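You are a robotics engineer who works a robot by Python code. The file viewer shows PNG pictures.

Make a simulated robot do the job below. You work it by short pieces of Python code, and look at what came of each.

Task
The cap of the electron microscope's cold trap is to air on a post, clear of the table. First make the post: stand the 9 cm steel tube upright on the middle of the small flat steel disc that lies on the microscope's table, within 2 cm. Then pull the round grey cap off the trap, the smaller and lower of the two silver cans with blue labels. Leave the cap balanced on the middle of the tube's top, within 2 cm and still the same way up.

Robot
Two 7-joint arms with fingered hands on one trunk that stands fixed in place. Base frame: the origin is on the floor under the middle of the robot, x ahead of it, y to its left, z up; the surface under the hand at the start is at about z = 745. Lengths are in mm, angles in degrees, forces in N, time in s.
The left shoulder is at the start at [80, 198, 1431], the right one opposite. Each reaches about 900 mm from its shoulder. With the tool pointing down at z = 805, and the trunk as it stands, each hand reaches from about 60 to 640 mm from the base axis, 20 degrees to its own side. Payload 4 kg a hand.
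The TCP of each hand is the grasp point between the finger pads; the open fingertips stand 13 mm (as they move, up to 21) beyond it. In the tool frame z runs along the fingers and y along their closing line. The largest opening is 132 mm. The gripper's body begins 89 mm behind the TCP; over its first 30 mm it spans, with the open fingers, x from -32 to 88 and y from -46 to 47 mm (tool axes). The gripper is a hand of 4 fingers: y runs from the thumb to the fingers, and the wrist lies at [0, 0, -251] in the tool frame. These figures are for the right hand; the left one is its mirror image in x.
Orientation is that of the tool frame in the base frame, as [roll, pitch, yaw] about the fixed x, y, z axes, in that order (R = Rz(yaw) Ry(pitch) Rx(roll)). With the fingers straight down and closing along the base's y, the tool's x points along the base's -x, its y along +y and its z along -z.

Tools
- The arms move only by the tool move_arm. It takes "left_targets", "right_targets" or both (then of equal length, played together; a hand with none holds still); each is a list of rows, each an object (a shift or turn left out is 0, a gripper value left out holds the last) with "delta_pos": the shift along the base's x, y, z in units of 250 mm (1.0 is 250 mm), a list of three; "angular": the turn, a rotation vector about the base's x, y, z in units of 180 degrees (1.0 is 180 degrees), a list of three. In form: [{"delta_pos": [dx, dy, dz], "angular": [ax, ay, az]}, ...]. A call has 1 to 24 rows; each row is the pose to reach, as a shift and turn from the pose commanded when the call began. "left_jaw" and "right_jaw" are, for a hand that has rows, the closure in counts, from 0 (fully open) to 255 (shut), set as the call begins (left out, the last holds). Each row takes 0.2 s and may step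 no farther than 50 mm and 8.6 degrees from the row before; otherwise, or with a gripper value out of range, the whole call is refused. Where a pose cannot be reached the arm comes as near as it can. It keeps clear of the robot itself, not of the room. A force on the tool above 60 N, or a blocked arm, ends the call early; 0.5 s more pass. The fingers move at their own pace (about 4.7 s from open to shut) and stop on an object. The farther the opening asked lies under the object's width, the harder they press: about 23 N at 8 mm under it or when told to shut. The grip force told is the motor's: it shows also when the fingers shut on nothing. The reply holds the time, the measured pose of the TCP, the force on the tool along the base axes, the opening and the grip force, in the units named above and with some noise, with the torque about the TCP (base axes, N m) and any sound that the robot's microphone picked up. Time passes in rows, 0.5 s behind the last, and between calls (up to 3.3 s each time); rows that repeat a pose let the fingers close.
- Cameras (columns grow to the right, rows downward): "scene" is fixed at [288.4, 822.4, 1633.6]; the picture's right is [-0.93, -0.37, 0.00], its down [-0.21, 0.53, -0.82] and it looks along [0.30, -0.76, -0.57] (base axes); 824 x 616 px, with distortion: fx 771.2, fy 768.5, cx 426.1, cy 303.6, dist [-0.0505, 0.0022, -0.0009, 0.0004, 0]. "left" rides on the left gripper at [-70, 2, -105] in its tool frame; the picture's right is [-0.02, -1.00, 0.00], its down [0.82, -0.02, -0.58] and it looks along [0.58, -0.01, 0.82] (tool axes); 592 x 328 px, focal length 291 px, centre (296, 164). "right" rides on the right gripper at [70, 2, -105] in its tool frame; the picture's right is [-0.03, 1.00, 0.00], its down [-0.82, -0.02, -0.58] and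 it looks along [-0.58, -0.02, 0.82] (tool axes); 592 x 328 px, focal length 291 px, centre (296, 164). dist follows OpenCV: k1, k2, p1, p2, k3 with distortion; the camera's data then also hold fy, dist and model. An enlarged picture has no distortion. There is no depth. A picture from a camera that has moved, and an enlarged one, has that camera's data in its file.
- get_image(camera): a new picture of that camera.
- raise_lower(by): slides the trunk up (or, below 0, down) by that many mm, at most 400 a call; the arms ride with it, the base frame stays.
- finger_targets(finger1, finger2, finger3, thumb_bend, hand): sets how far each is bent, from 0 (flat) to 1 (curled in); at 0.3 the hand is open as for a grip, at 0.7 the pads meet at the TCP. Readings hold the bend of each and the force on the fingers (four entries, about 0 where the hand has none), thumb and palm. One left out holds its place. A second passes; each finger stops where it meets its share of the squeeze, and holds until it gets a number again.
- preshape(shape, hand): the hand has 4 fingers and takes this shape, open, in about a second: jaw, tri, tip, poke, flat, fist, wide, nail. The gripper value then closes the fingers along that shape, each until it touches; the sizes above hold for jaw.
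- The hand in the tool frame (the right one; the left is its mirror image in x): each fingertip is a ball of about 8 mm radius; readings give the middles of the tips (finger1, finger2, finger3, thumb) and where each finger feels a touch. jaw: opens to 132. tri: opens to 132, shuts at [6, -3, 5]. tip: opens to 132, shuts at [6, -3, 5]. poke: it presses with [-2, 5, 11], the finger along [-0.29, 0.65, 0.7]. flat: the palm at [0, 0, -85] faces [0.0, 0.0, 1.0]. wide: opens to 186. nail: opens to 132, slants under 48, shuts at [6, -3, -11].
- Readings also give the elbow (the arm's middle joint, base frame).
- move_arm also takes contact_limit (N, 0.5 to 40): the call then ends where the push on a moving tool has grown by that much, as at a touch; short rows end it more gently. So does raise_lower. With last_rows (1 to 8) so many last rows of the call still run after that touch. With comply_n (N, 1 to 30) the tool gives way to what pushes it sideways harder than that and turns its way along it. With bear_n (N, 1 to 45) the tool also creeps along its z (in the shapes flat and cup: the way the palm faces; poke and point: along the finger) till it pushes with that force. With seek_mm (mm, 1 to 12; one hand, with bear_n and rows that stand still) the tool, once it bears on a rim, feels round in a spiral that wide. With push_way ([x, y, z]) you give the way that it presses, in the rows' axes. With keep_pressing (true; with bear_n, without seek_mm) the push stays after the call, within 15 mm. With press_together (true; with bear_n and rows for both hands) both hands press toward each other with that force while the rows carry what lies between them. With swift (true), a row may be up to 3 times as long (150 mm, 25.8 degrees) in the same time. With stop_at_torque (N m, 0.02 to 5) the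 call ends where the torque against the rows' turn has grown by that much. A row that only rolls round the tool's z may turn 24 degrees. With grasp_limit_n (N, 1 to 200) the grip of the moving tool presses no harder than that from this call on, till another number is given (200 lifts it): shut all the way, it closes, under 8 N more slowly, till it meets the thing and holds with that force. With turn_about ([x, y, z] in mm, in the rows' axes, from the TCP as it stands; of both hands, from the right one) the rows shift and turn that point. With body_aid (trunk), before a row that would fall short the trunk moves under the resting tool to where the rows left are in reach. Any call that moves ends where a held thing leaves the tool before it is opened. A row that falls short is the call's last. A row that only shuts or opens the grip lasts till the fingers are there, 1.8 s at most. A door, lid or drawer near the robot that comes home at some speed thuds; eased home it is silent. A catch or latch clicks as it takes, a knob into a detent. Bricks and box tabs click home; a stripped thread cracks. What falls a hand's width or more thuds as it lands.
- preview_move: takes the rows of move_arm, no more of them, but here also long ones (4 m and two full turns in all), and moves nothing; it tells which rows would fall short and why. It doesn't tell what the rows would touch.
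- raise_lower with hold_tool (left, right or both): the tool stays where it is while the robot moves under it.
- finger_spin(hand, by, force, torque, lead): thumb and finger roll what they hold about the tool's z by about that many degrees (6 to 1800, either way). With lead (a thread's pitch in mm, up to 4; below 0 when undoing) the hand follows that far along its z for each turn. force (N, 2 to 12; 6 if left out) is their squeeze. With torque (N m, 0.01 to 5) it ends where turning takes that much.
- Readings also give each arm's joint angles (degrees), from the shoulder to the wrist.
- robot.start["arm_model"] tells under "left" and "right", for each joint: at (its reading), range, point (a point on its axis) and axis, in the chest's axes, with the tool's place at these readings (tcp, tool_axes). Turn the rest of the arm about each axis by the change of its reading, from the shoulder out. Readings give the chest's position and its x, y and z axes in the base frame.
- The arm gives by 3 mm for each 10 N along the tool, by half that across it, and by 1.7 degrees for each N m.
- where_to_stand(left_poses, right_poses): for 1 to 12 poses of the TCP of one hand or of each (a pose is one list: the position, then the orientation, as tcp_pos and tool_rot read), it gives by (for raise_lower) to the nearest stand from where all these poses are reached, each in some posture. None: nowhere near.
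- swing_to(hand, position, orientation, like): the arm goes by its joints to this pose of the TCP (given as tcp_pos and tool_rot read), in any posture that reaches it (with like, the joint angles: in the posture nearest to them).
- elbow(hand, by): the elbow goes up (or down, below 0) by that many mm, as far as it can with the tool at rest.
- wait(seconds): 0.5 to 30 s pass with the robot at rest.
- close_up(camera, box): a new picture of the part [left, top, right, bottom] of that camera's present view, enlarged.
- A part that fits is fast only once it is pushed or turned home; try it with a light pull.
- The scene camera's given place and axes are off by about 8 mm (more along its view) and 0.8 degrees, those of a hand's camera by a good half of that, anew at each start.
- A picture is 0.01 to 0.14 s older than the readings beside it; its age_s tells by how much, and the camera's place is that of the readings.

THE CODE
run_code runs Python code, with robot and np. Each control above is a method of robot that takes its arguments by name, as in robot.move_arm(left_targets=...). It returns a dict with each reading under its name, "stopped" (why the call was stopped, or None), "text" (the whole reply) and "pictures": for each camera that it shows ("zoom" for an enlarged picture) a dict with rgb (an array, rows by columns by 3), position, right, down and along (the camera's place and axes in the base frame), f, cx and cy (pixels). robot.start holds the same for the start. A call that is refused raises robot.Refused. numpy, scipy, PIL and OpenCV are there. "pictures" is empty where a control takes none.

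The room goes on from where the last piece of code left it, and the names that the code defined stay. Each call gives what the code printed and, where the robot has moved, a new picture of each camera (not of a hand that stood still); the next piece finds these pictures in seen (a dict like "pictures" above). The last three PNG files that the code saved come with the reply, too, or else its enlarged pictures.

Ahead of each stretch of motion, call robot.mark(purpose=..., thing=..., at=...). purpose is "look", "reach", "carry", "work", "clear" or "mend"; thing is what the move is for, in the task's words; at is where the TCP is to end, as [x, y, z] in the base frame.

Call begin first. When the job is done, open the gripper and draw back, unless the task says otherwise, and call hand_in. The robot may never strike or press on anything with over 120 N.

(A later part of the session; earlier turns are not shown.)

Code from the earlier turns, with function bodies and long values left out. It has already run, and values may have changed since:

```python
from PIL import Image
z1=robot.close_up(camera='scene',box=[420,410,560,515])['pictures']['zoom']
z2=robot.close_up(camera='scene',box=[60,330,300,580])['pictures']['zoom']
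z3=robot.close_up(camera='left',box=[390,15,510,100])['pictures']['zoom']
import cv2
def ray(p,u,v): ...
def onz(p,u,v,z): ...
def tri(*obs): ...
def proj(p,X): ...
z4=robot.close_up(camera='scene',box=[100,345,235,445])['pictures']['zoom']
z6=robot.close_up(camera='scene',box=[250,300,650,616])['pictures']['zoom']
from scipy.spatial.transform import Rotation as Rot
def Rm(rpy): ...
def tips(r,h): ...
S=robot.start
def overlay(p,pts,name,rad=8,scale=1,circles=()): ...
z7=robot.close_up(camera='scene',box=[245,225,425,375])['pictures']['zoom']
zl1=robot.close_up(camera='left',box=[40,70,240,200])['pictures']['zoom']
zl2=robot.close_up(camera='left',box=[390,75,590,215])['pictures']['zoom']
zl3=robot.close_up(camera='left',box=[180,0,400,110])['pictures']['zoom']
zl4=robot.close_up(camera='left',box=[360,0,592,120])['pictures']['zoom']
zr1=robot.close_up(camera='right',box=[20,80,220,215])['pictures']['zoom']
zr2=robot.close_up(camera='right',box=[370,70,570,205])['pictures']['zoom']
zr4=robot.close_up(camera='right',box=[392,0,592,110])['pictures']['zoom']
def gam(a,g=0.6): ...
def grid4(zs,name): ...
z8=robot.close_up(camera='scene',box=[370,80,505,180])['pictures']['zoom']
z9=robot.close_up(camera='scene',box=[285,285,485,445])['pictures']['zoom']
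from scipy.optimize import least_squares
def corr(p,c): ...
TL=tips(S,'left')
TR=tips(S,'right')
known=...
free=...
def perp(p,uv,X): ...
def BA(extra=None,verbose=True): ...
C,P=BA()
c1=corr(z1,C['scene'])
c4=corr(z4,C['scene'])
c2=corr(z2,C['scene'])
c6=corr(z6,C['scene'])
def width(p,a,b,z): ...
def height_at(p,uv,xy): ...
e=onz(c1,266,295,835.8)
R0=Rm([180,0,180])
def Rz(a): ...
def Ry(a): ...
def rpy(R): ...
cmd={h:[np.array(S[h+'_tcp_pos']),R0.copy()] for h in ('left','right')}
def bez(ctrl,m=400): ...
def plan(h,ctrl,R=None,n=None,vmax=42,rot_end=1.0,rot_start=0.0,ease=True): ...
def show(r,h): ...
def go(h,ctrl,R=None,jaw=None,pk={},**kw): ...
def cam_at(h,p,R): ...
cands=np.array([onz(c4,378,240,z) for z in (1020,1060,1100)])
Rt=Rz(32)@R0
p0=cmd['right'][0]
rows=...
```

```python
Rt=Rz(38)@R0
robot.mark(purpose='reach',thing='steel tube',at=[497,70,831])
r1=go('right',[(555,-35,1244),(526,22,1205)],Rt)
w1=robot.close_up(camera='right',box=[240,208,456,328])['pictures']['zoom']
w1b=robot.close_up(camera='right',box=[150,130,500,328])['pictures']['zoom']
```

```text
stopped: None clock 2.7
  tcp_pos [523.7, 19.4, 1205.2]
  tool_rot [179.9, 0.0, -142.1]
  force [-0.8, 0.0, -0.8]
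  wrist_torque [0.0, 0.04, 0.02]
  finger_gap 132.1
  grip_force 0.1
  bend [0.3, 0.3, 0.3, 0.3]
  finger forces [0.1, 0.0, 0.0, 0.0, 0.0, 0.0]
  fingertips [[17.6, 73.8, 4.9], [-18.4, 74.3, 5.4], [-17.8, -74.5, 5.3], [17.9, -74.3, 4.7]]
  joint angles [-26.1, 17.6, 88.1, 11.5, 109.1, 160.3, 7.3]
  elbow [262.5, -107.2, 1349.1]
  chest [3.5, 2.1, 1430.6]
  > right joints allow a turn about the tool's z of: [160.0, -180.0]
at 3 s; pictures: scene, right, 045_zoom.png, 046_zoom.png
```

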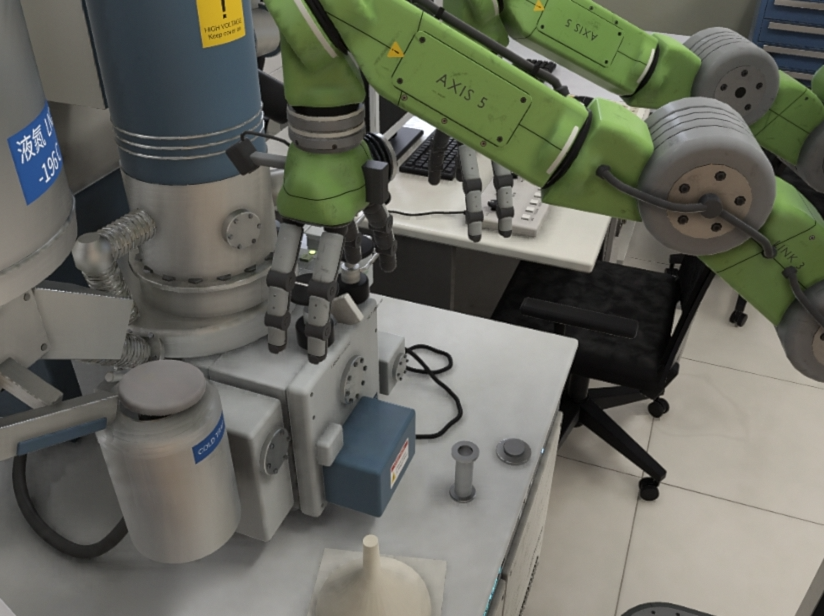

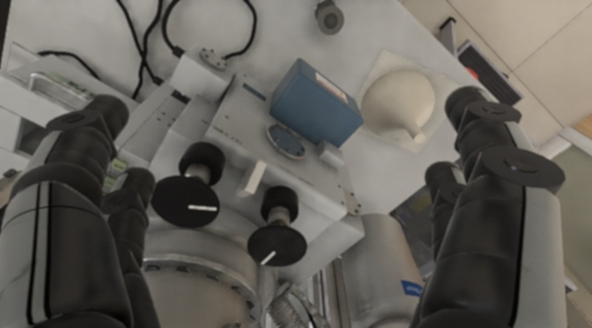

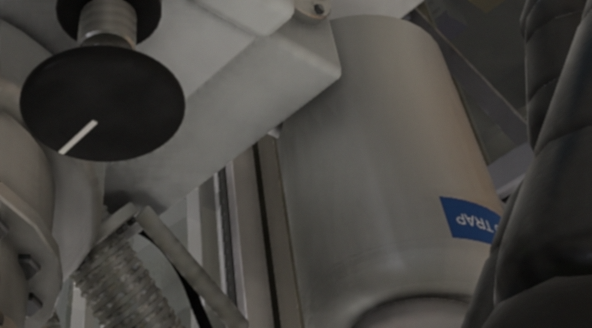

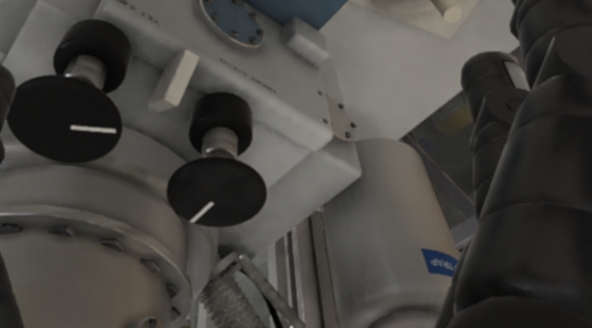

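```python
w2=robot.close_up(camera='right',box=[335,272,435,328])['pictures']['zoom']
w3=robot.close_up(camera='right',box=[280,0,380,56])['pictures']['zoom']
w4=robot.close_up(camera='right',box=[300,45,480,160])['pictures']['zoom']
w5=robot.close_up(camera='right',box=[195,100,375,220])['pictures']['zoom']
grid4([w2,w3,w4,w5],'a.png')
z11=robot.close_up(camera='scene',box=[110,370,245,470])['pictures']['zoom']
Image.fromarray(gam(z11['rgb'],.7)).save('b.png')
z12=robot.close_up(camera='scene',box=[405,145,540,245])['pictures']['zoom']
overlay(corr(z12,C['scene']),tips(r1,'right'),'c.png')
```

```text
at 3 s; pictures: a.png, b.png, c.png
```

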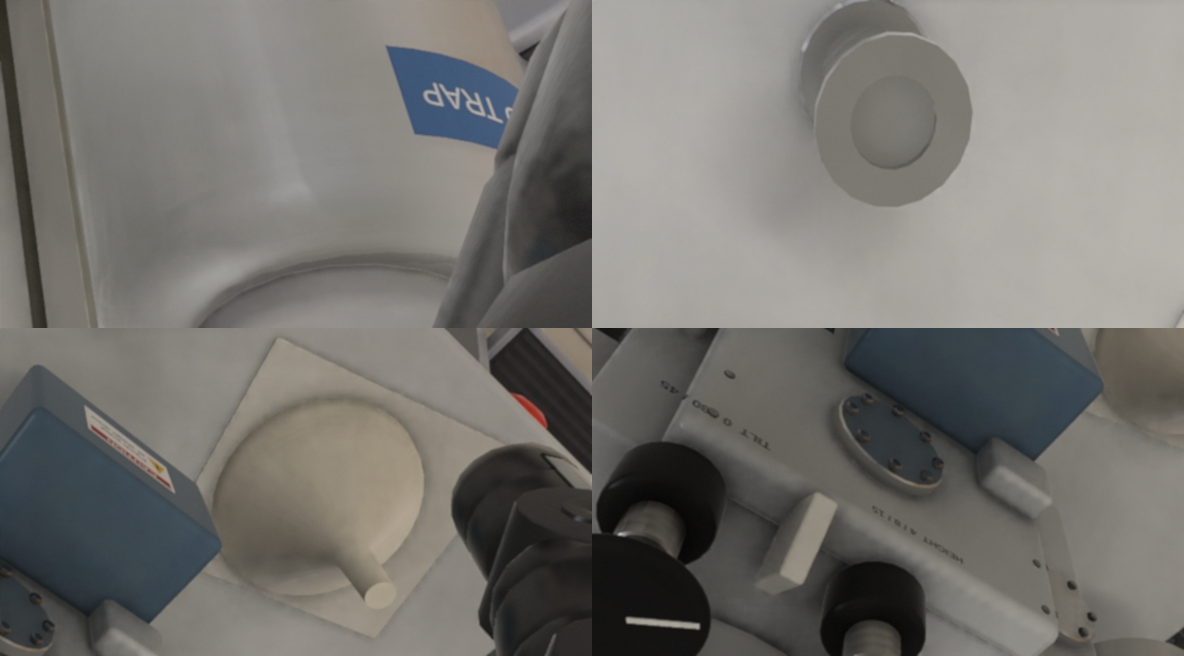

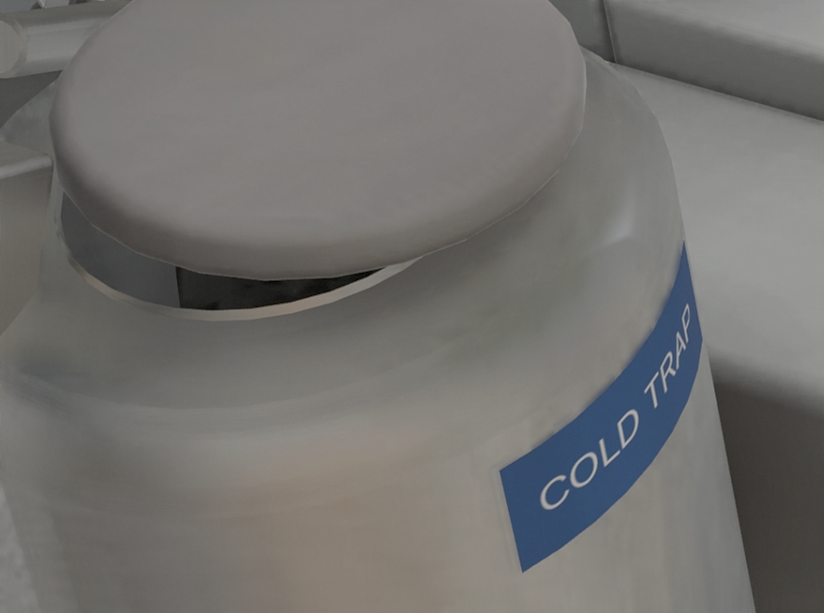

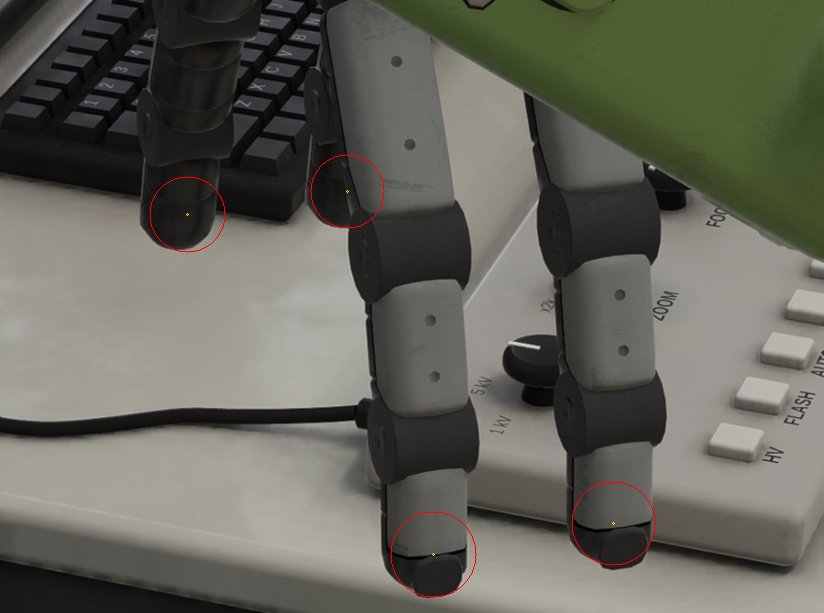

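```python
T1=tips(r1,'right')
known+=[('scene',z12,(610,525),T1[0],1.2),('scene',z12,(425,554),T1[1],1.2),('scene',z12,(178,212),T1[2],1.2)]
free['tubetop'].append(('right',w3,(301,120)))
free['funnel'].append(('right',w4,(379,268)))
free['paper'].append(('right',w4,(279,10)))
free['paper2']=[('scene',z6,(171,479)),('right',w4,(375,309))]
free['s1'].append(('right',w5,(137,46)));free['s2'].append(('right',w5,(119,85)))
free['s3'].append(('right',w5,(444,235)));free['s4'].append(('right',w5,(453,281)))
free['Tbot']=[('scene',z11,(656,407)),('right',w2,(486,96))]
free['Atop']=[('scene',z11,(677,333)),('right',w2,(458,111))]
free['Pbot']=[('scene',z11,(688,342)),('right',w2,(437,83))]
ex=lambda C,P: np.array([(P['paper'][2]-P['paper2'][2])/0.5])
C,P=BA(ex)
c4=corr(z4,C['scene']);c2=corr(z2,C['scene']);c11=corr(z11,C['scene']);c1=corr(z1,C['scene']);cw1=corr(w1,C['right']);cw2=corr(w2,C['right'])
# can axis from silhouettes + label points
def dist_axis(p,uv,xy):
    o,d=ray(p,*uv);n=np.array([-d[1],d[0]])/np.hypot(d[0],d[1]);return abs((np.array(xy)-o[:2])@n)
sil=[(c11,(752,605)),(c11,(712,390)),(c2,(288,490)),(c2,(230,310)),(cw1,(450,70)),(cw1,(490,180)),(cw2,(80,100)),(cw2,(100,300))]
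s=least_squares(lambda x:[dist_axis(p,uv,x[:2])-x[2] for p,uv in sil]+[np.linalg.norm(P[k][:2]-x[:2])-x[2] for k in ('Tbot','Atop','Pbot')],[780,320,68]);print(s.x,s.fun)
can=s.x
# cap as a rounded disc: outline rays tangent to torus
def tor(p,uv,c,Rr,rr):
    o,d=ray(p,*uv);t0=(np.array(c)-o)@d;X=o+np.linspace(t0-70,t0+70,1401)[:,None]*d-c
    return np.min(np.hypot(np.maximum(np.hypot(X[:,0],X[:,1])-Rr,0),X[:,2]))-rr
out=[(110,280),(118,232),(165,172),(245,124),(330,99),(430,91),(520,104),(600,143),(640,195),(646,235),(620,315),(550,375),(470,411),(340,430),(240,417),(160,382),(120,335)]
f=lambda x:[tor(c4,uv,x[:3],x[3],x[4]) for uv in out]+[tor(cw2,uv,x[:3],x[3],x[4])*.5 for uv in ((200,326),(250,289),(320,267),(380,265),(445,277))]+list((x[:2]-can[:2])*.3)
s=least_squares(f,[770,325,1080,42,5],diff_step=1e-4);print(s.x,s.fun);cap=s.x
```

```text
cost 4418.964361241402 max 37.0416244531671
scene [-38.77, 30.85, 83.92, 2.66, 4.95, -4.36] [1.87, 1.79, 3.02, 0.14, 0.15, 0.16]
left [-15.07, -7.0, 0.74, -3.75, 4.56, 2.68] [0.93, 0.83, 1.14, 0.2, 0.19, 0.22]
right [16.58, 11.28, 9.9, 5.02, -3.49, 0.34] [0.96, 0.78, 0.85, 0.18, 0.21, 0.11]
tubetop [477.2  38.4 873.4] [0.9 1.2 1.8]
boss [428.  -68.9 812.4] [1.1 2.7 3. ]
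tubebase [473.5  37.1 799. ] [1.1 1.4 2.3]
funnel [524.9 252.9 899.1] [1.  1.2 1.6]
paper [457.8 164.2 830.7] [1.1 1.3 1.8]
s1 [633.8  -9.1 983.1] [0.9 0.9 1.2]
s2 [ 636.3   -6.9 1017.4] [0.9 0.9 1.1]
s3 [637.4 169.7 968.9] [1.1 1.2 1.2]
s4 [ 639.9  172.2 1003.6] [1.  1.1 1.1]
paper2 [572.6 259.2 846.3] [1.3 1.5 1.8]
Tbot [ 666.   318.1 1045.7] [1.2 1.4 1.3]
Atop [ 668.1  308.5 1052.8] [1.2 1.4 1.3]
Pbot [ 668.7  304.5 1047.4] [1.2 1.4 1.3]
[721.2 318.6  55.8] [ 4.9 -0.6 -5.5  6.5  0.4 -0.6 -1.1 -0.2 -0.6 -1.7 -1.4]
[ 721.4  319.  1109.4   99.3    0. ] [ 0.   0.  -0.  -0.  -0.  -0.   0.   0.   0.  -0.  -0.  -0.  -0.   0.
  0.   0.   0.  -0.  -0.  -0.  -0.   0.   0.1  0.1]
at 3 s; pictures: none, as the robot has not moved
```

```python
del free['paper2']
C,P=BA()
c4=corr(z4,C['scene']);c2=corr(z2,C['scene']);c11=corr(z11,C['scene']);c1=corr(z1,C['scene']);cw1=corr(w1,C['right']);cw2=corr(w2,C['right'])
sil=[(c11,(752,605)),(c11,(712,390)),(c2,(288,490)),(c2,(230,310)),(cw1,(450,70)),(cw1,(490,180)),(cw2,(80,100)),(cw2,(100,300))]
s=least_squares(lambda x:[dist_axis(p,uv,x[:2])-x[2] for p,uv in sil]+[np.linalg.norm(P[k][:2]-x[:2])-x[2] for k in ('Tbot','Atop','Pbot')],[780,320,68]);print(s.x,s.fun)
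can=s.x
s=least_squares(f,[770,325,1080,42,5],diff_step=1e-4);print(s.x,s.fun);cap=s.x
# mouth rim
rim=[(68,258),(110,293),(170,314),(230,320),(290,313),(350,295),(410,265)]
s=least_squares(lambda x:[np.linalg.norm(onz(c11,*uv,x[0])[:2]-cap[:2])-x[1] for uv in rim],[1070,45]);print('rim',s.x,s.fun)
print('plug r',dist_axis(c11,(177,285),cap[:2]))
```

```text
cost 14.711637684432878 max 1.933215502770589
scene [3.68, -1.94, 0.42, -0.26, 1.35, 0.3] [2.24, 2.07, 3.11, 0.14, 0.15, 0.15]
left [-7.29, 1.3, -4.74, -0.11, -0.04, 0.04] [0.95, 0.81, 1.12, 0.19, 0.19, 0.22]
right [3.41, 1.54, -0.32, -0.15, 0.17, 0.05] [0.97, 0.79, 0.85, 0.17, 0.21, 0.1]
tubetop [496.3  69.9 835. ] [1.  1.3 1.9]
boss [447.7 -37.4 757.6] [1.2 2.5 3.2]
tubebase [496.4  69.9 748. ] [1.2 1.4 2.5]
funnel [541.8 297.5 887.1] [1.1 1.3 1.6]
paper [478.5 194.7 748.7] [1.2 1.5 2.2]
s1 [656.   11.  965.6] [1.  1.  1.3]
s2 [ 655.6   10.8 1003.9] [0.9 0.9 1.1]
s3 [656.3 205.9 966.3] [1.1 1.2 1.2]
s4 [ 656.1  205.7 1004.5] [1.  1.2 1.1]
Tbot [ 678.4  361.8 1068.2] [1.2 1.4 1.4]
Atop [ 680.4  350.5 1074.9] [1.2 1.4 1.3]
Pbot [ 681.5  346.7 1068.8] [1.2 1.4 1.3]
[740.2 370.5  62.3] [-0.   0.3  1.   0.3 -0.2 -2.  -2.1  0.9  0.1  0.7  1. ]
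[ 740.3  370.3 1119.4   79.3    0. ] [-0. -0.  0. -0. -0. -0.  0. -0.  0.  0.  0.  0. -0.  0. -0.  0. -0. -0.
 -0.  0.  0. -0.  0. -0.]
rim [1014.3   86.5] [ 27.8  13.   -0.2  -8.9 -12.9 -12.3  -6.6]
plug r 19.610927449244485
at 3 s; pictures: none, as the robot has not moved
```

```python
s=least_squares(f,[735,362,1118,38,5],diff_step=1e-4,bounds=([700,300,1050,30,3.5],[800,400,1160,55,8]));print(s.x,s.fun);cap=s.x
s=least_squares(lambda x:[np.linalg.norm(onz(c11,*uv,x[0])[:2]-cap[:2])-x[1] for uv in rim],[1105,42]);print('rim',s.x,s.fun);rimz,rimr=s.x
print('plug r',dist_axis(c11,(177,285),cap[:2]))
cir=[(cap[:3],cap[3]+cap[4]),((*cap[:2],rimz),rimr),((*cap[:2],1070),62),((*cap[:2],925),62)]
overlay(c2,[],'a.png',circles=cir);overlay(cw1,[],'b.png',scale=2,circles=cir)
```

```text
[ 739.9  357.1 1113.9   37.2    5.8] [ 0.7  2.   2.   0.9 -0.4 -1.6 -2.  -1.2  0.3  0.9  1.9  1.  -0.  -1.7
 -2.4 -1.5 -0.3 -0.5  0.5  1.1  1.1  0.9 -0.1 -4. ]
rim [1113.5   50. ] [-1.3  0.6  1.7  2.   1.1 -0.7 -3.5]
plug r 29.575441479134746
at 3 s; pictures: a.png, b.png
```

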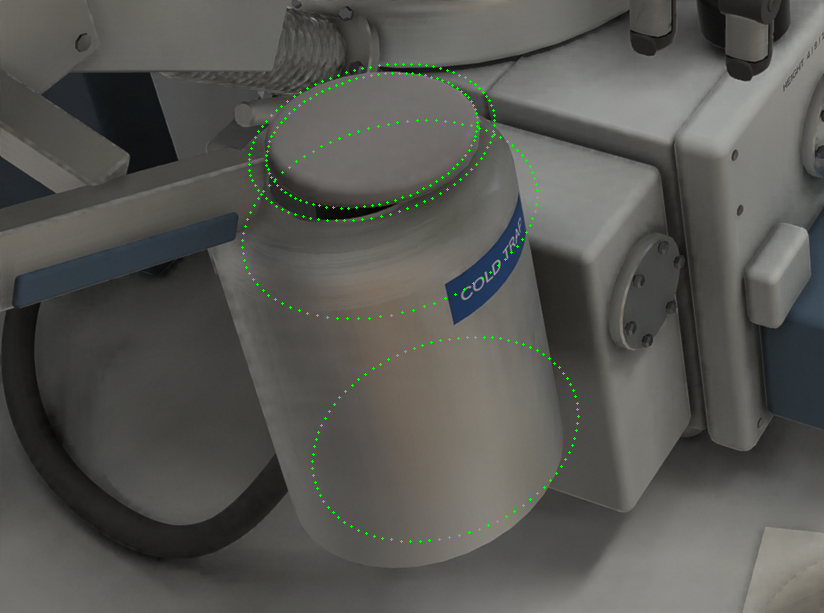

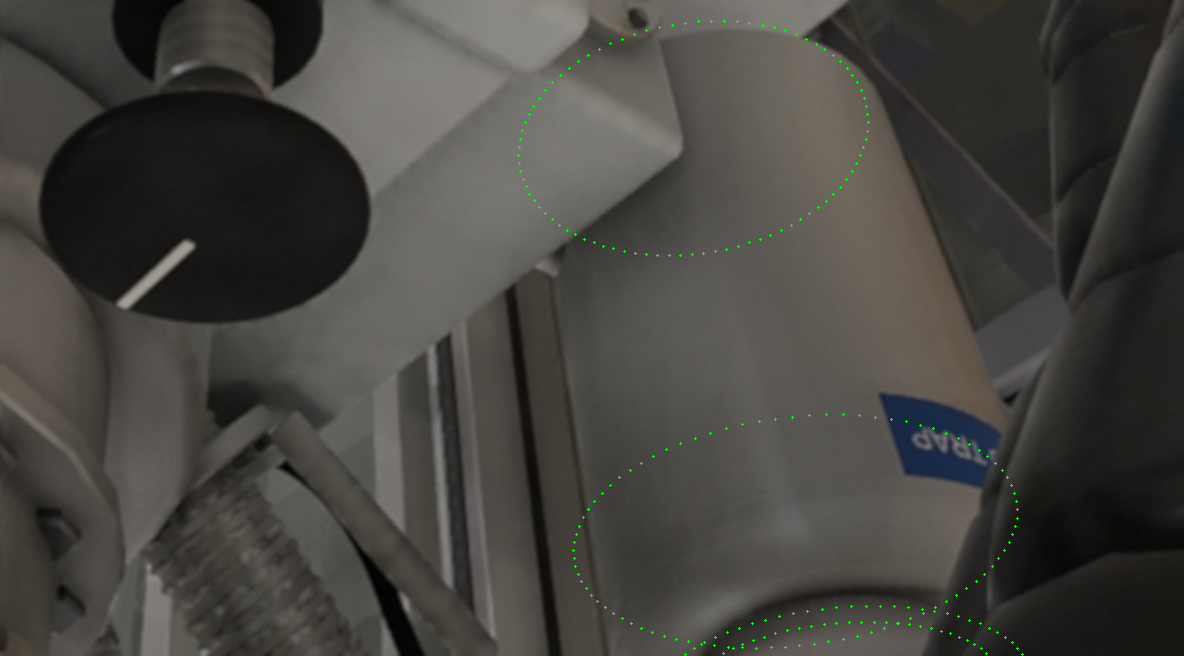

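```python
for zc in (1110,1120,1130):
    s=least_squares(lambda x:[tor(c4,uv,np.array([x[0],x[1],zc]),x[2],x[3]) for uv in out],[735,362,38,5],diff_step=1e-4,bounds=([700,300,30,1],[800,400,55,9]));print(zc,s.x,s.fun)
arc=((200,326),(250,289),(320,267),(380,265),(445,277))
s=least_squares(lambda x:[np.linalg.norm(onz(c11,*uv,x[2])[:2]-x[:2])-x[3] for uv in rim+[(60,225)]]+[np.linalg.norm(onz(cw2,*uv,x[2])[:2]-x[:2])-x[3] for uv in arc]+list((x[:2]-can[:2])*.2),[740,370,1105,42]);print('rim',s.x,s.fun)
s=least_squares(lambda x:[np.linalg.norm(onz(c11,*uv,x[2])[:2]-x[:2])-x[3] for uv in rim+[(60,225)]]+list((x[:2]-can[:2])*.2),[740,370,1105,42]);print('rim scene only',s.x,s.fun)
s=least_squares(lambda x:[tor(c4,uv,x[:3],x[3],x[4]) for uv in out]+[tor(cw2,uv,x[:3],x[3],x[4])*.5 for uv in arc],[735,362,1118,38,5],diff_step=1e-4,bounds=([700,300,1050,30,1],[800,400,1160,55,8]));print(s.x,s.fun)
```

```text
1110 [744.  355.8  45.4   1. ] [-1.  -0.7  0.9  1.   0.3 -0.6 -1.  -1.  -0.7 -0.2  1.   0.3 -0.8 -1.
 -1.  -1.  -1. ]
1120 [734.8 362.2  38.5   4.3] [ 0.5  1.8  2.   1.1 -0.2 -1.4 -2.  -1.4  0.1  0.8  2.1  1.4  0.5 -1.1
 -2.  -1.5 -0.5]
1130 [725.2 364.9  46.    1. ] [-0.2  0.5 -0.1 -1.  -1.  -1.  -1.  -1.  -1.  -1.  -1.  -0.1  0.4  0.1
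 -0.3 -0.1 -0.1]
rim [ 743.9  362.7 1102.4   37. ] [ 1.3  0.4 -0.2 -0.4 -0.9 -1.5 -2.1  1.  -2.1 -0.7  1.5  1.6  2.2  0.7
 -1.6]
rim scene only [ 739.4  369.8 1109.4   35.7] [ 0.4 -0.2 -0.3  0.1  0.1  0.  -0.  -0.1 -0.1 -0.1]
[ 740.9  356.  1112.8   38.4    4.9] [ 0.6  1.9  2.   1.  -0.3 -1.5 -2.  -1.4  0.1  0.8  2.   1.2  0.3 -1.4
 -2.2 -1.4 -0.4 -1.2  0.   0.8  0.8  0.9]
at 3 s; pictures: none, as the robot has not moved
```

```python
def tor2(p,uv,x):
    c=np.array(x[:3]);Rr,rr=x[3],x[4];Q=Rot.from_rotvec(np.radians([x[5],x[6],0])).as_matrix()
    o,d=ray(p,*uv);t=np.linspace(0,2*np.pi,1440);X=c+np.stack([Rr*np.cos(t),Rr*np.sin(t),0*t],1)@Q.T-o
    dd=np.min(np.linalg.norm(X-np.outer(X@d,d),axis=1));n=Q[:,2];h=o+d*((c-o)@n)/(d@n)
    return (dd if np.linalg.norm(h-c)>Rr else -dd)-rr
for rr in (2,3,4,5,6,7):
    g=lambda x:[x[0],x[1],x[2],x[3],rr,x[4],x[5]]
    s=least_squares(lambda x:[tor2(c4,uv,g(x)) for uv in out]+[tor2(cw2,uv,g(x))*.5 for uv in arc],[735,362,1118,38,5,1],diff_step=1e-4);print(rr,s.x,round(s.cost,2),s.fun)
    s=least_squares(lambda x:[tor2(c4,uv,g(x)) for uv in out]+[(x[0]-739)*.2],[735,362,1118,38,5,1],diff_step=1e-4);print('   scene',rr,s.x,round(s.cost,2))
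za=robot.close_up(camera='scene',box=[105,375,185,435])['pictures']['zoom']
a=za['rgb'].astype(float);Image.fromarray(np.clip(255*(a/150)**.7,0,255).astype(np.uint8)).save('a.png')
zb=robot.close_up(camera='right',box=[360,300,420,328])['pictures']['zoom']
a=zb['rgb'].astype(float);Image.fromarray(cv2.resize(np.clip(255*(a/130)**1,0,255).astype(np.uint8),None,fx=2,fy=2)).save('b.png')
```

```text
2 [ 739.6  357.1 1114.3   41.5    3.5   -5. ] 0.52 [-0.4  0.2  0.2  0.  -0.2 -0.2  0.1  0.3  0.1 -0.3  0.  -0.1 -0.  -0.1
 -0.1  0.3  0.1 -0.5  0.1  0.3  0.2  0.1]
   scene 2 [ 738.7  358.  1115.4   41.4    3.4   -4.9] 0.31
3 [ 739.1  357.5 1114.8   40.5    4.    -4.6] 0.47 [-0.4  0.2  0.2  0.  -0.1 -0.2  0.   0.2  0.1 -0.3  0.  -0.1 -0.  -0.1
 -0.1  0.3  0.1 -0.4  0.1  0.3  0.2  0.1]
   scene 3 [ 739.   357.7 1115.1   40.5    3.9   -4.4] 0.28
4 [ 738.7  358.  1115.3   39.4    4.5   -4.1] 0.41 [-0.4  0.2  0.2  0.  -0.1 -0.1  0.   0.2  0.1 -0.3  0.  -0.1  0.  -0.1
 -0.1  0.3  0.1 -0.4  0.1  0.3  0.2  0.1]
   scene 4 [ 739.   357.7 1115.    39.4    4.5   -4. ] 0.26
5 [ 738.3  358.4 1115.8   38.4    5.1   -3.6] 0.36 [-0.4  0.1  0.1  0.  -0.1 -0.1  0.   0.2  0.1 -0.3  0.  -0.1  0.  -0.1
 -0.1  0.3  0.1 -0.3  0.   0.2  0.2  0.1]
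   scene 5 [ 738.9  357.8 1115.1   38.4    5.    -3.5] 0.24
6 [ 737.8  358.8 1116.2   37.3    5.7   -3.1] 0.31 [-0.4  0.1  0.1  0.  -0.1 -0.1  0.   0.2  0.1 -0.3  0.  -0.1  0.  -0.1
 -0.1  0.3  0.1 -0.3 -0.   0.2  0.2  0.2]
   scene 6 [ 738.9  357.8 1115.1   37.4    5.6   -3. ] 0.22
7 [ 737.4  359.3 1116.7   36.2    6.3   -2.6] 0.26 [-0.4  0.1  0.1  0.  -0.1 -0.1 -0.   0.1  0.1 -0.2  0.  -0.1  0.  -0.1
 -0.1  0.3  0.1 -0.2 -0.   0.2  0.1  0.2]
   scene 7 [ 739.   357.7 1114.9   36.4    6.2   -2.5] 0.2
at 3 s; pictures: a.png, b.png
```

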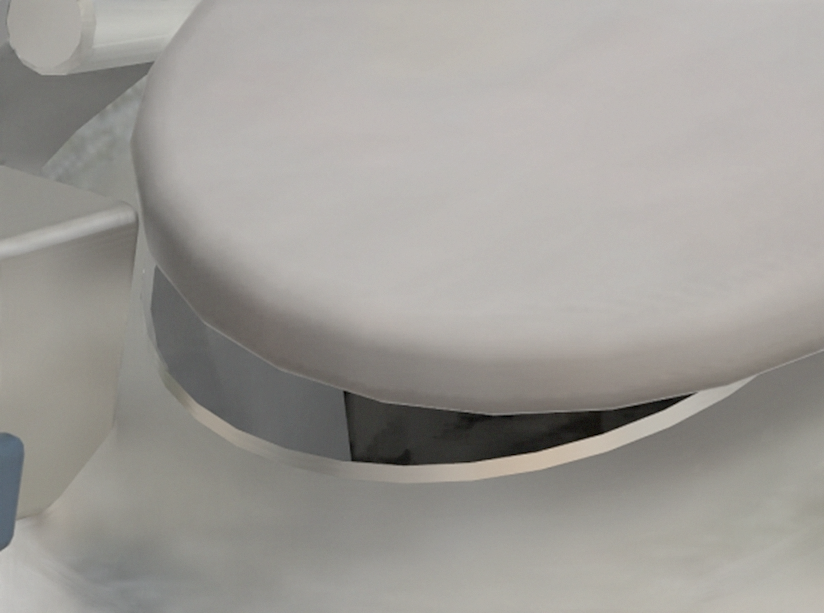

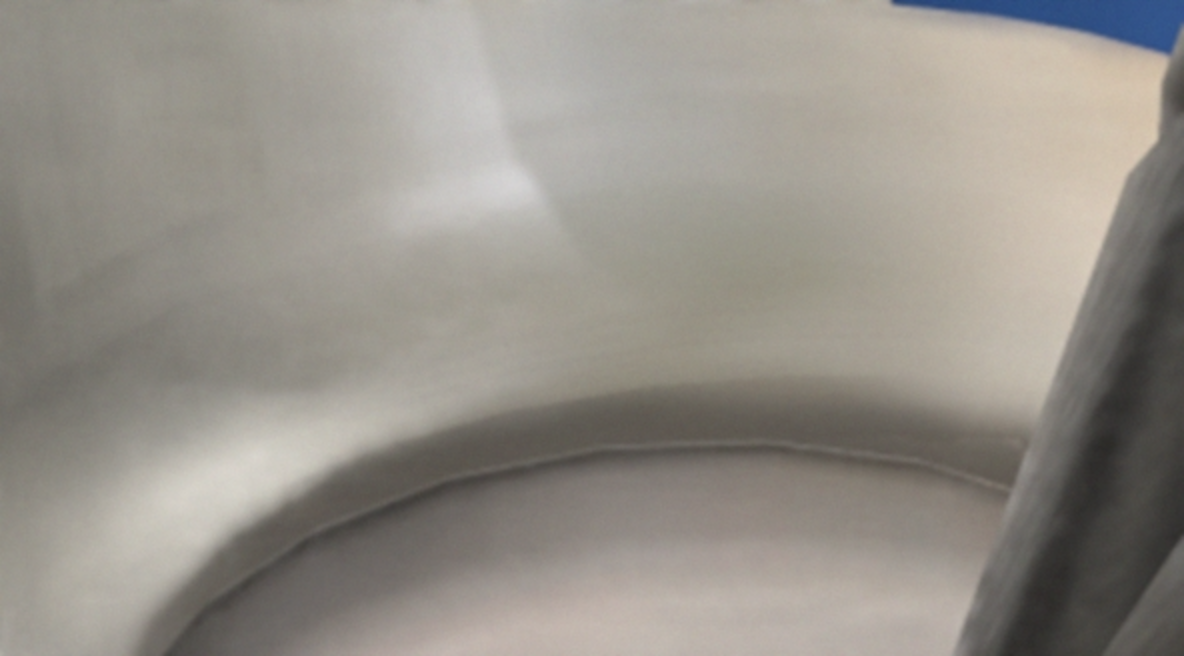

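```python
robot.mark(purpose='reach',thing='steel tube',at=[496.3,70,831])
r2=go('right',[(500,66,1140),(496.3,70,1050),(496.3,70,875)],Rt,jaw=135)
v1=robot.close_up(camera='right',box=[196,50,396,162])['pictures']['zoom']
v2=robot.close_up(camera='scene',box=[385,370,565,510])
print(v2['text']);v2=v2['pictures']['zoom']
cir=[(P['tubetop'],20),(P['boss'],16.7)]
overlay(corr(v1,C['right']),tips(r2,'right'),'a.png',scale=2,circles=cir);overlay(corr(v2,C['scene']),tips(r2,'right'),'b.png',circles=cir)
```

```text
stopped: None clock 5.7
  tcp_pos [494.5, 68.7, 875.1]
  tool_rot [179.9, -0.1, -142.1]
  force [-0.2, 0.8, -0.4]
  wrist_torque [0.02, -0.04, 0.0]
  finger_gap 61.8
  grip_force 0.0
  bend [0.51, 0.51, 0.51, 0.51]
  finger forces [0.0, 0.0, 0.0, 0.1, 0.0, 0.0]
  fingertips [[18.1, 39.3, 4.7], [-18.3, 39.2, 5.7], [-18.9, -38.9, 5.3], [18.5, -38.9, 5.0]]
  joint angles [-32.7, 12.7, 35.2, 39.3, 146.6, 105.5, 51.4]
  elbow [236.9, -94.9, 1180.5]
  chest [3.7, 0.6, 1429.0]
  > right joints allow a turn about the tool's z of: [120.0, -230.0]
4.33 times; it has an f, cx and cy of its own
at 6 s; pictures: scene, right, a.png, b.png
```

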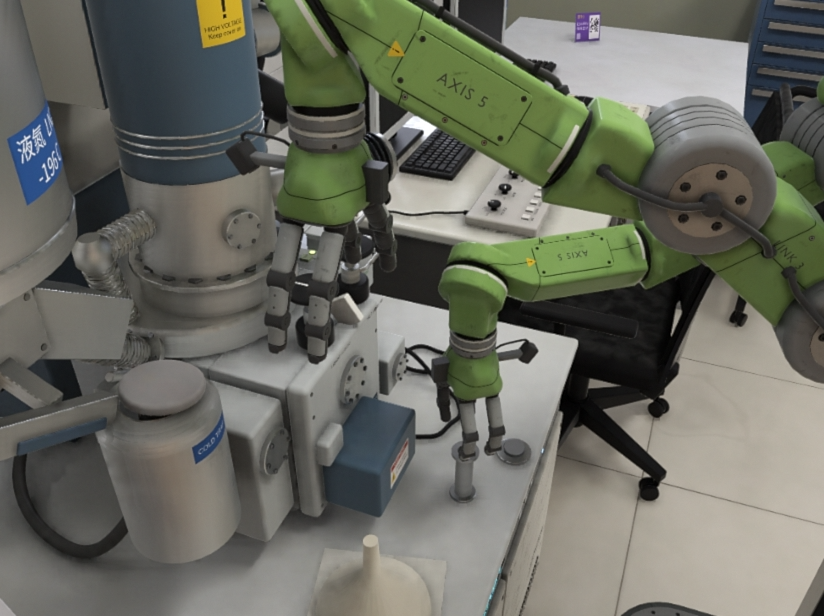

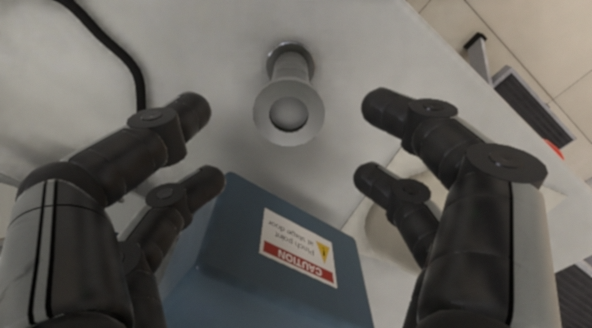

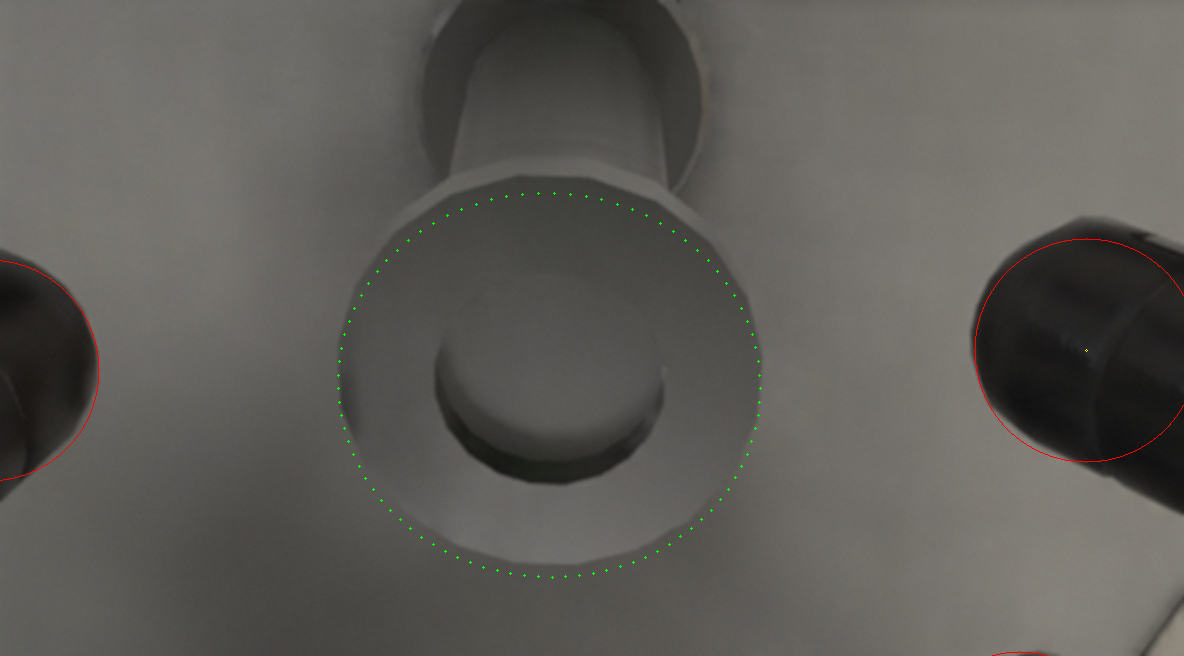

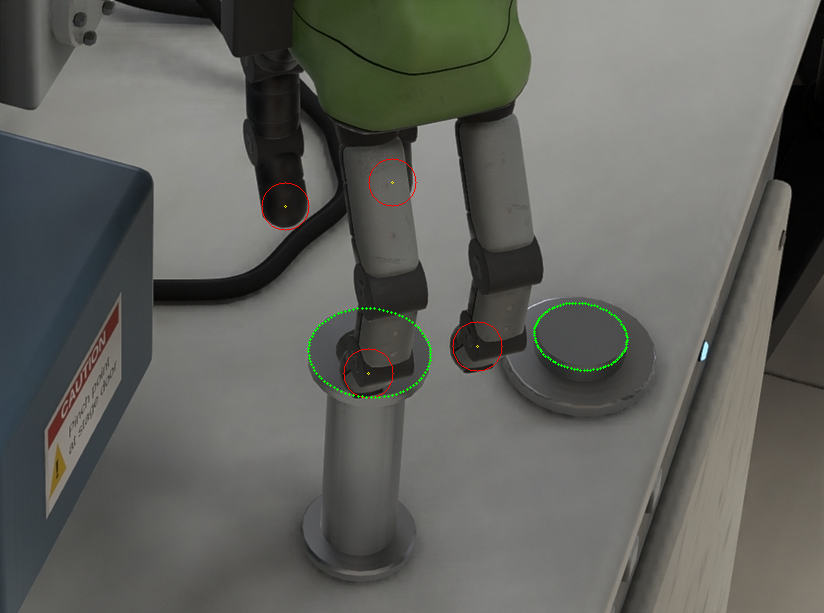

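```python
def fitcircle(p,uvs,z):
    Q=np.array([onz(p,*uv,z)[:2] for uv in uvs]);s=least_squares(lambda x:np.linalg.norm(Q-x[:2],axis=1)-x[2],[*Q.mean(0),20]);return s.x,s.fun
cv1=corr(v1,C['right'])
x,e=fitcircle(cv1,[(169,187),(381,185),(277,88),(275,282),(200,121),(352,120),(196,249),(356,247)],835);print(x,e)
uv=proj(cv1,[x[0],x[1],835])[0];free['tubetop'].append(('right',v1,tuple(uv)))
T2=tips(r2,'right')
known+=[('scene',v2,(476,347),T2[0],1.2),('scene',v2,(365,371),T2[1],1.5),('scene',v2,(284,205),T2[2],1.2)]
ex=lambda C,P: np.array([(P['tubetop'][2]-P['tubebase'][2]-85.5)/1.,(P['tubetop'][2]-90+12-P['boss'][2])/1.])
C,P=BA(ex)
v3=robot.close_up(camera='right',box=[130,60,450,237])['pictures']['zoom']
v3['rgb']=gam(v3['rgb']);overlay(corr(v3,C['right']),T2,'a.png',scale=2,circles=[(P['tubetop'],20)])
```

```text
[495.   69.3  19.9] [ 0.2  0.1  0.2  0.  -0.5  0.1  0.1 -0.2]
cost 15.842857262910671 max 1.976989079959373
scene [3.34, -2.13, 0.21, -0.28, 1.38, 0.24] [1.79, 1.68, 1.97, 0.1, 0.11, 0.11]
left [-7.38, 1.18, -4.7, -0.17, -0.01, 0.03] [0.9, 0.78, 1.11, 0.16, 0.14, 0.19]
right [3.32, 1.85, -0.19, -0.06, 0.19, 0.04] [0.78, 0.67, 0.82, 0.12, 0.15, 0.1]
tubetop [495.8  69.6 834.4] [0.6 0.7 1.1]
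boss [447.2 -38.4 756.6] [0.8 1.3 1.4]
tubebase [495.9  69.8 748.3] [0.8 0.9 1.3]
funnel [541.4 297.4 886.8] [0.8 0.8 1.2]
paper [478.  194.4 748.4] [0.8 0.9 1.5]
s1 [655.7  10.9 965.5] [0.7 0.8 1. ]
s2 [ 655.4   10.7 1003.8] [0.7 0.8 0.9]
s3 [656.  205.9 966.1] [0.8 0.9 1. ]
s4 [ 655.8  205.7 1004.3] [0.8 0.9 0.9]
Tbot [ 678.2  361.7 1067.8] [1.  1.1 1.2]
Atop [ 680.3  350.5 1074.6] [1.  1.1 1.1]
Pbot [ 681.4  346.6 1068.4] [1.  1.1 1.1]
at 6 s; pictures: a.png
```

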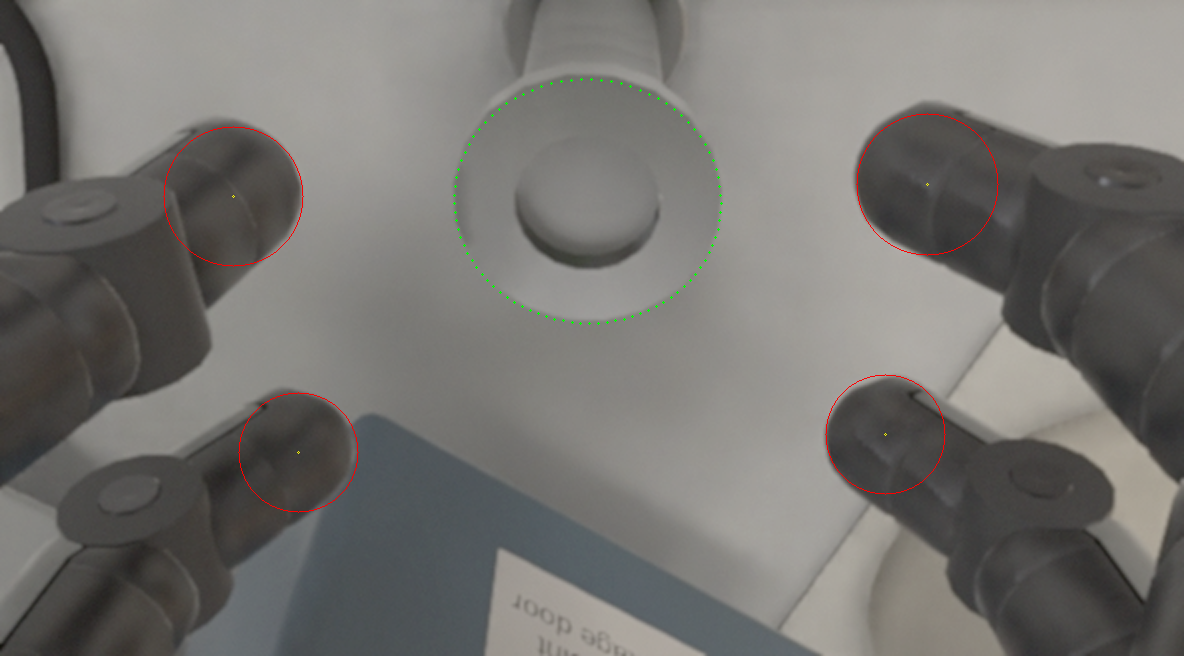

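```python
cmd['right'][0]=np.array(r2['right_tcp_pos'])
robot.mark(purpose='reach',thing='steel tube',at=[495.6,69.5,836])
r3=go('right',[(495.6,69.5,836)],jaw=172,pk=dict(n=4))
err=np.array(r3['right_tcp_pos'])-[495.6,69.5,836];print(err)
if r3['stopped'] is None and np.abs(err).max()<1.6:
    r4=go('right',[(495.6,69.5,836)],jaw=255,pk=dict(n=1),grasp_limit_n=14)
    v4=robot.close_up(camera='right',box=[170,80,410,230])['pictures']['zoom']
    v5=robot.close_up(camera='scene',box=[400,410,540,515])['pictures']['zoom']
```

```text
stopped: None clock 6.9
  tcp_pos [496.4, 69.1, 836.3]
  tool_rot [179.9, -0.1, -142.1]
  force [0.3, 0.5, 0.2]
  wrist_torque [0.02, -0.03, 0.03]
  finger_gap 39.3
  grip_force 0.1
  bend [0.59, 0.59, 0.59, 0.58]
  finger forces [0.0, 0.0, 0.0, 0.0, 0.0, 0.1]
  fingertips [[18.0, 27.7, 5.3], [-17.4, 26.9, 5.2], [-18.0, -27.6, 5.3], [18.4, -27.2, 5.3]]
  joint angles [-32.7, 18.2, 26.6, 35.5, 150.8, 96.2, 55.6]
  elbow [244.6, -94.0, 1178.0]
  chest [3.9, 0.7, 1429.0]
  > right joints allow a turn about the tool's z of: [110.0, -230.0]
[ 0.8 -0.4  0.3]
stopped: None clock 8.9
  tcp_pos [496.4, 69.6, 836.5]
  tool_rot [179.9, -0.1, -142.1]
  force [0.9, 0.4, 0.0]
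  wrist_torque [0.01, -0.02, 0.0]
  finger_gap 19.9
  grip_force 9.8
  bend [0.65, 0.66, 0.67, 0.64]
  finger forces [8.8, 9.9, 7.3, 0.0, 10.1, 0.1]
  fingertips [[18.5, 16.4, 4.8], [-17.6, 14.9, 4.1], [-18.3, -14.1, 4.0], [18.6, -16.0, 3.9]]
  joint angles [-32.7, 18.2, 26.6, 35.5, 150.8, 96.2, 55.7]
  elbow [244.3, -90.7, 1177.5]
  chest [4.0, 0.7, 1429.0]
  > left_mean force: [-0.01, 0.05, 0.12]
  > right_mean force: [-0.09, 0.1, 0.28]
  > right_touch: [[14.3, 12.8, 3.1], [-14.8, 11.0, 3.8], [-13.9, -11.0, 4.3], [15.6, -12.0, 4.4]]
  > right joints allow a turn about the tool's z of: [110.0, -230.0]
at 9 s; pictures: scene, right, 063_zoom.png, 064_zoom.png
```

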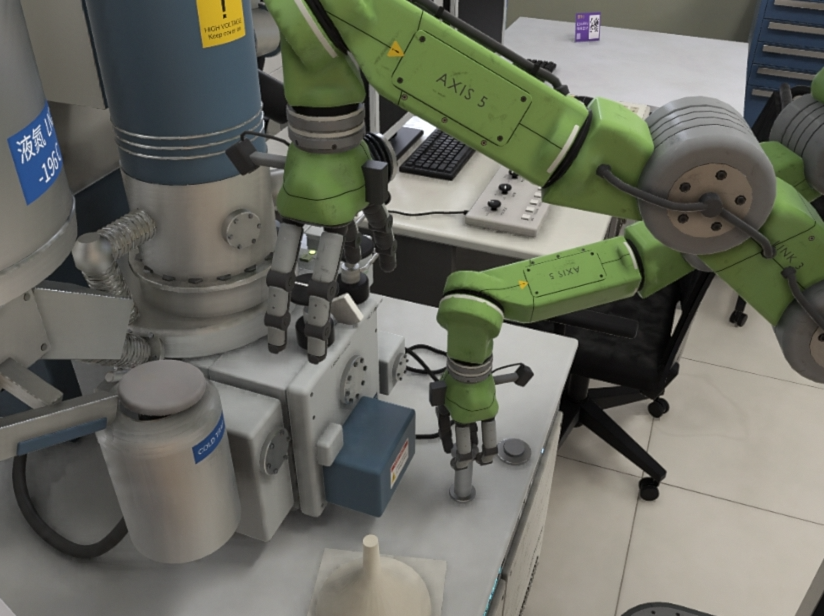

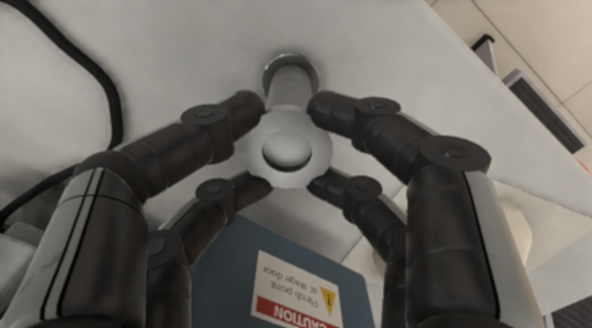

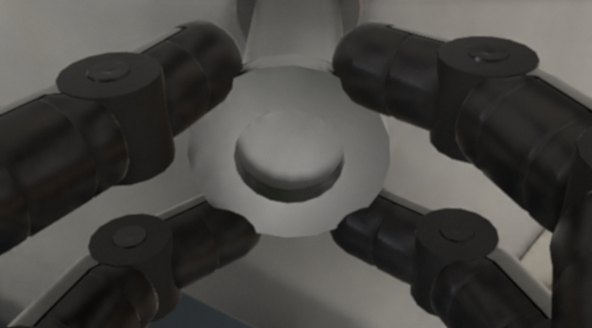

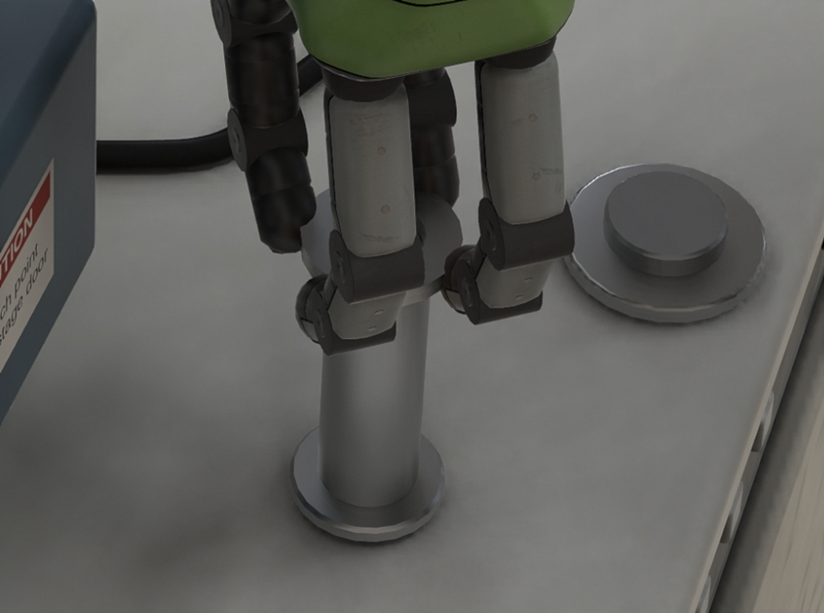

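```python
cmd['right'][0]=np.array([496.4,69.4,836.4])
robot.mark(purpose='carry',thing='steel tube',at=[447.6,-38.4,848.6])
r5=go('right',[(496.4,69.4,895),(447.6,-38.4,905),(447.6,-38.4,859)],pk=dict(n=10))
v6=robot.close_up(camera='right',box=[220,25,360,103])['pictures']['zoom']
v7=robot.close_up(camera='scene',box=[445,375,585,480])['pictures']['zoom']
cir=[(P['boss'],16.7),(P['boss']-[0,0,6],28)]
overlay(corr(v6,C['right']),[],'a.png',scale=2,circles=cir);overlay(corr(v7,C['scene']),tips(r5,'right'),'b.png',circles=[(np.array(r5['right_tcp_pos'])-[0.5,0,92],20)])
```

```text
stopped: None clock 12.1
  tcp_pos [448.4, -38.1, 859.8]
  tool_rot [179.9, -0.1, -142.1]
  force [0.2, 0.4, -1.7]
  wrist_torque [-0.01, 0.01, 0.01]
  finger_gap 19.1
  grip_force 14.2
  bend [0.66, 0.66, 0.67, 0.65]
  finger forces [14.0, 15.7, 13.4, 0.0, 16.1, 0.0]
  fingertips [[18.5, 16.4, 4.8], [-17.6, 14.9, 4.1], [-18.3, -13.4, 3.7], [19.0, -15.6, 3.5]]
  joint angles [-23.6, -11.0, 45.7, 55.6, 144.5, 109.7, 40.2]
  elbow [164.2, -160.4, 1146.4]
  chest [3.5, 0.1, 1429.0]
  > right_touch: [[13.5, 13.2, 4.6], [-14.8, 10.8, 3.6], [-14.4, -10.4, 4.0], [15.5, -12.9, 3.6]]
  > right joints allow a turn about the tool's z of: [130.0, -220.0]
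at 12 s; pictures: scene, right, a.png, b.png
```

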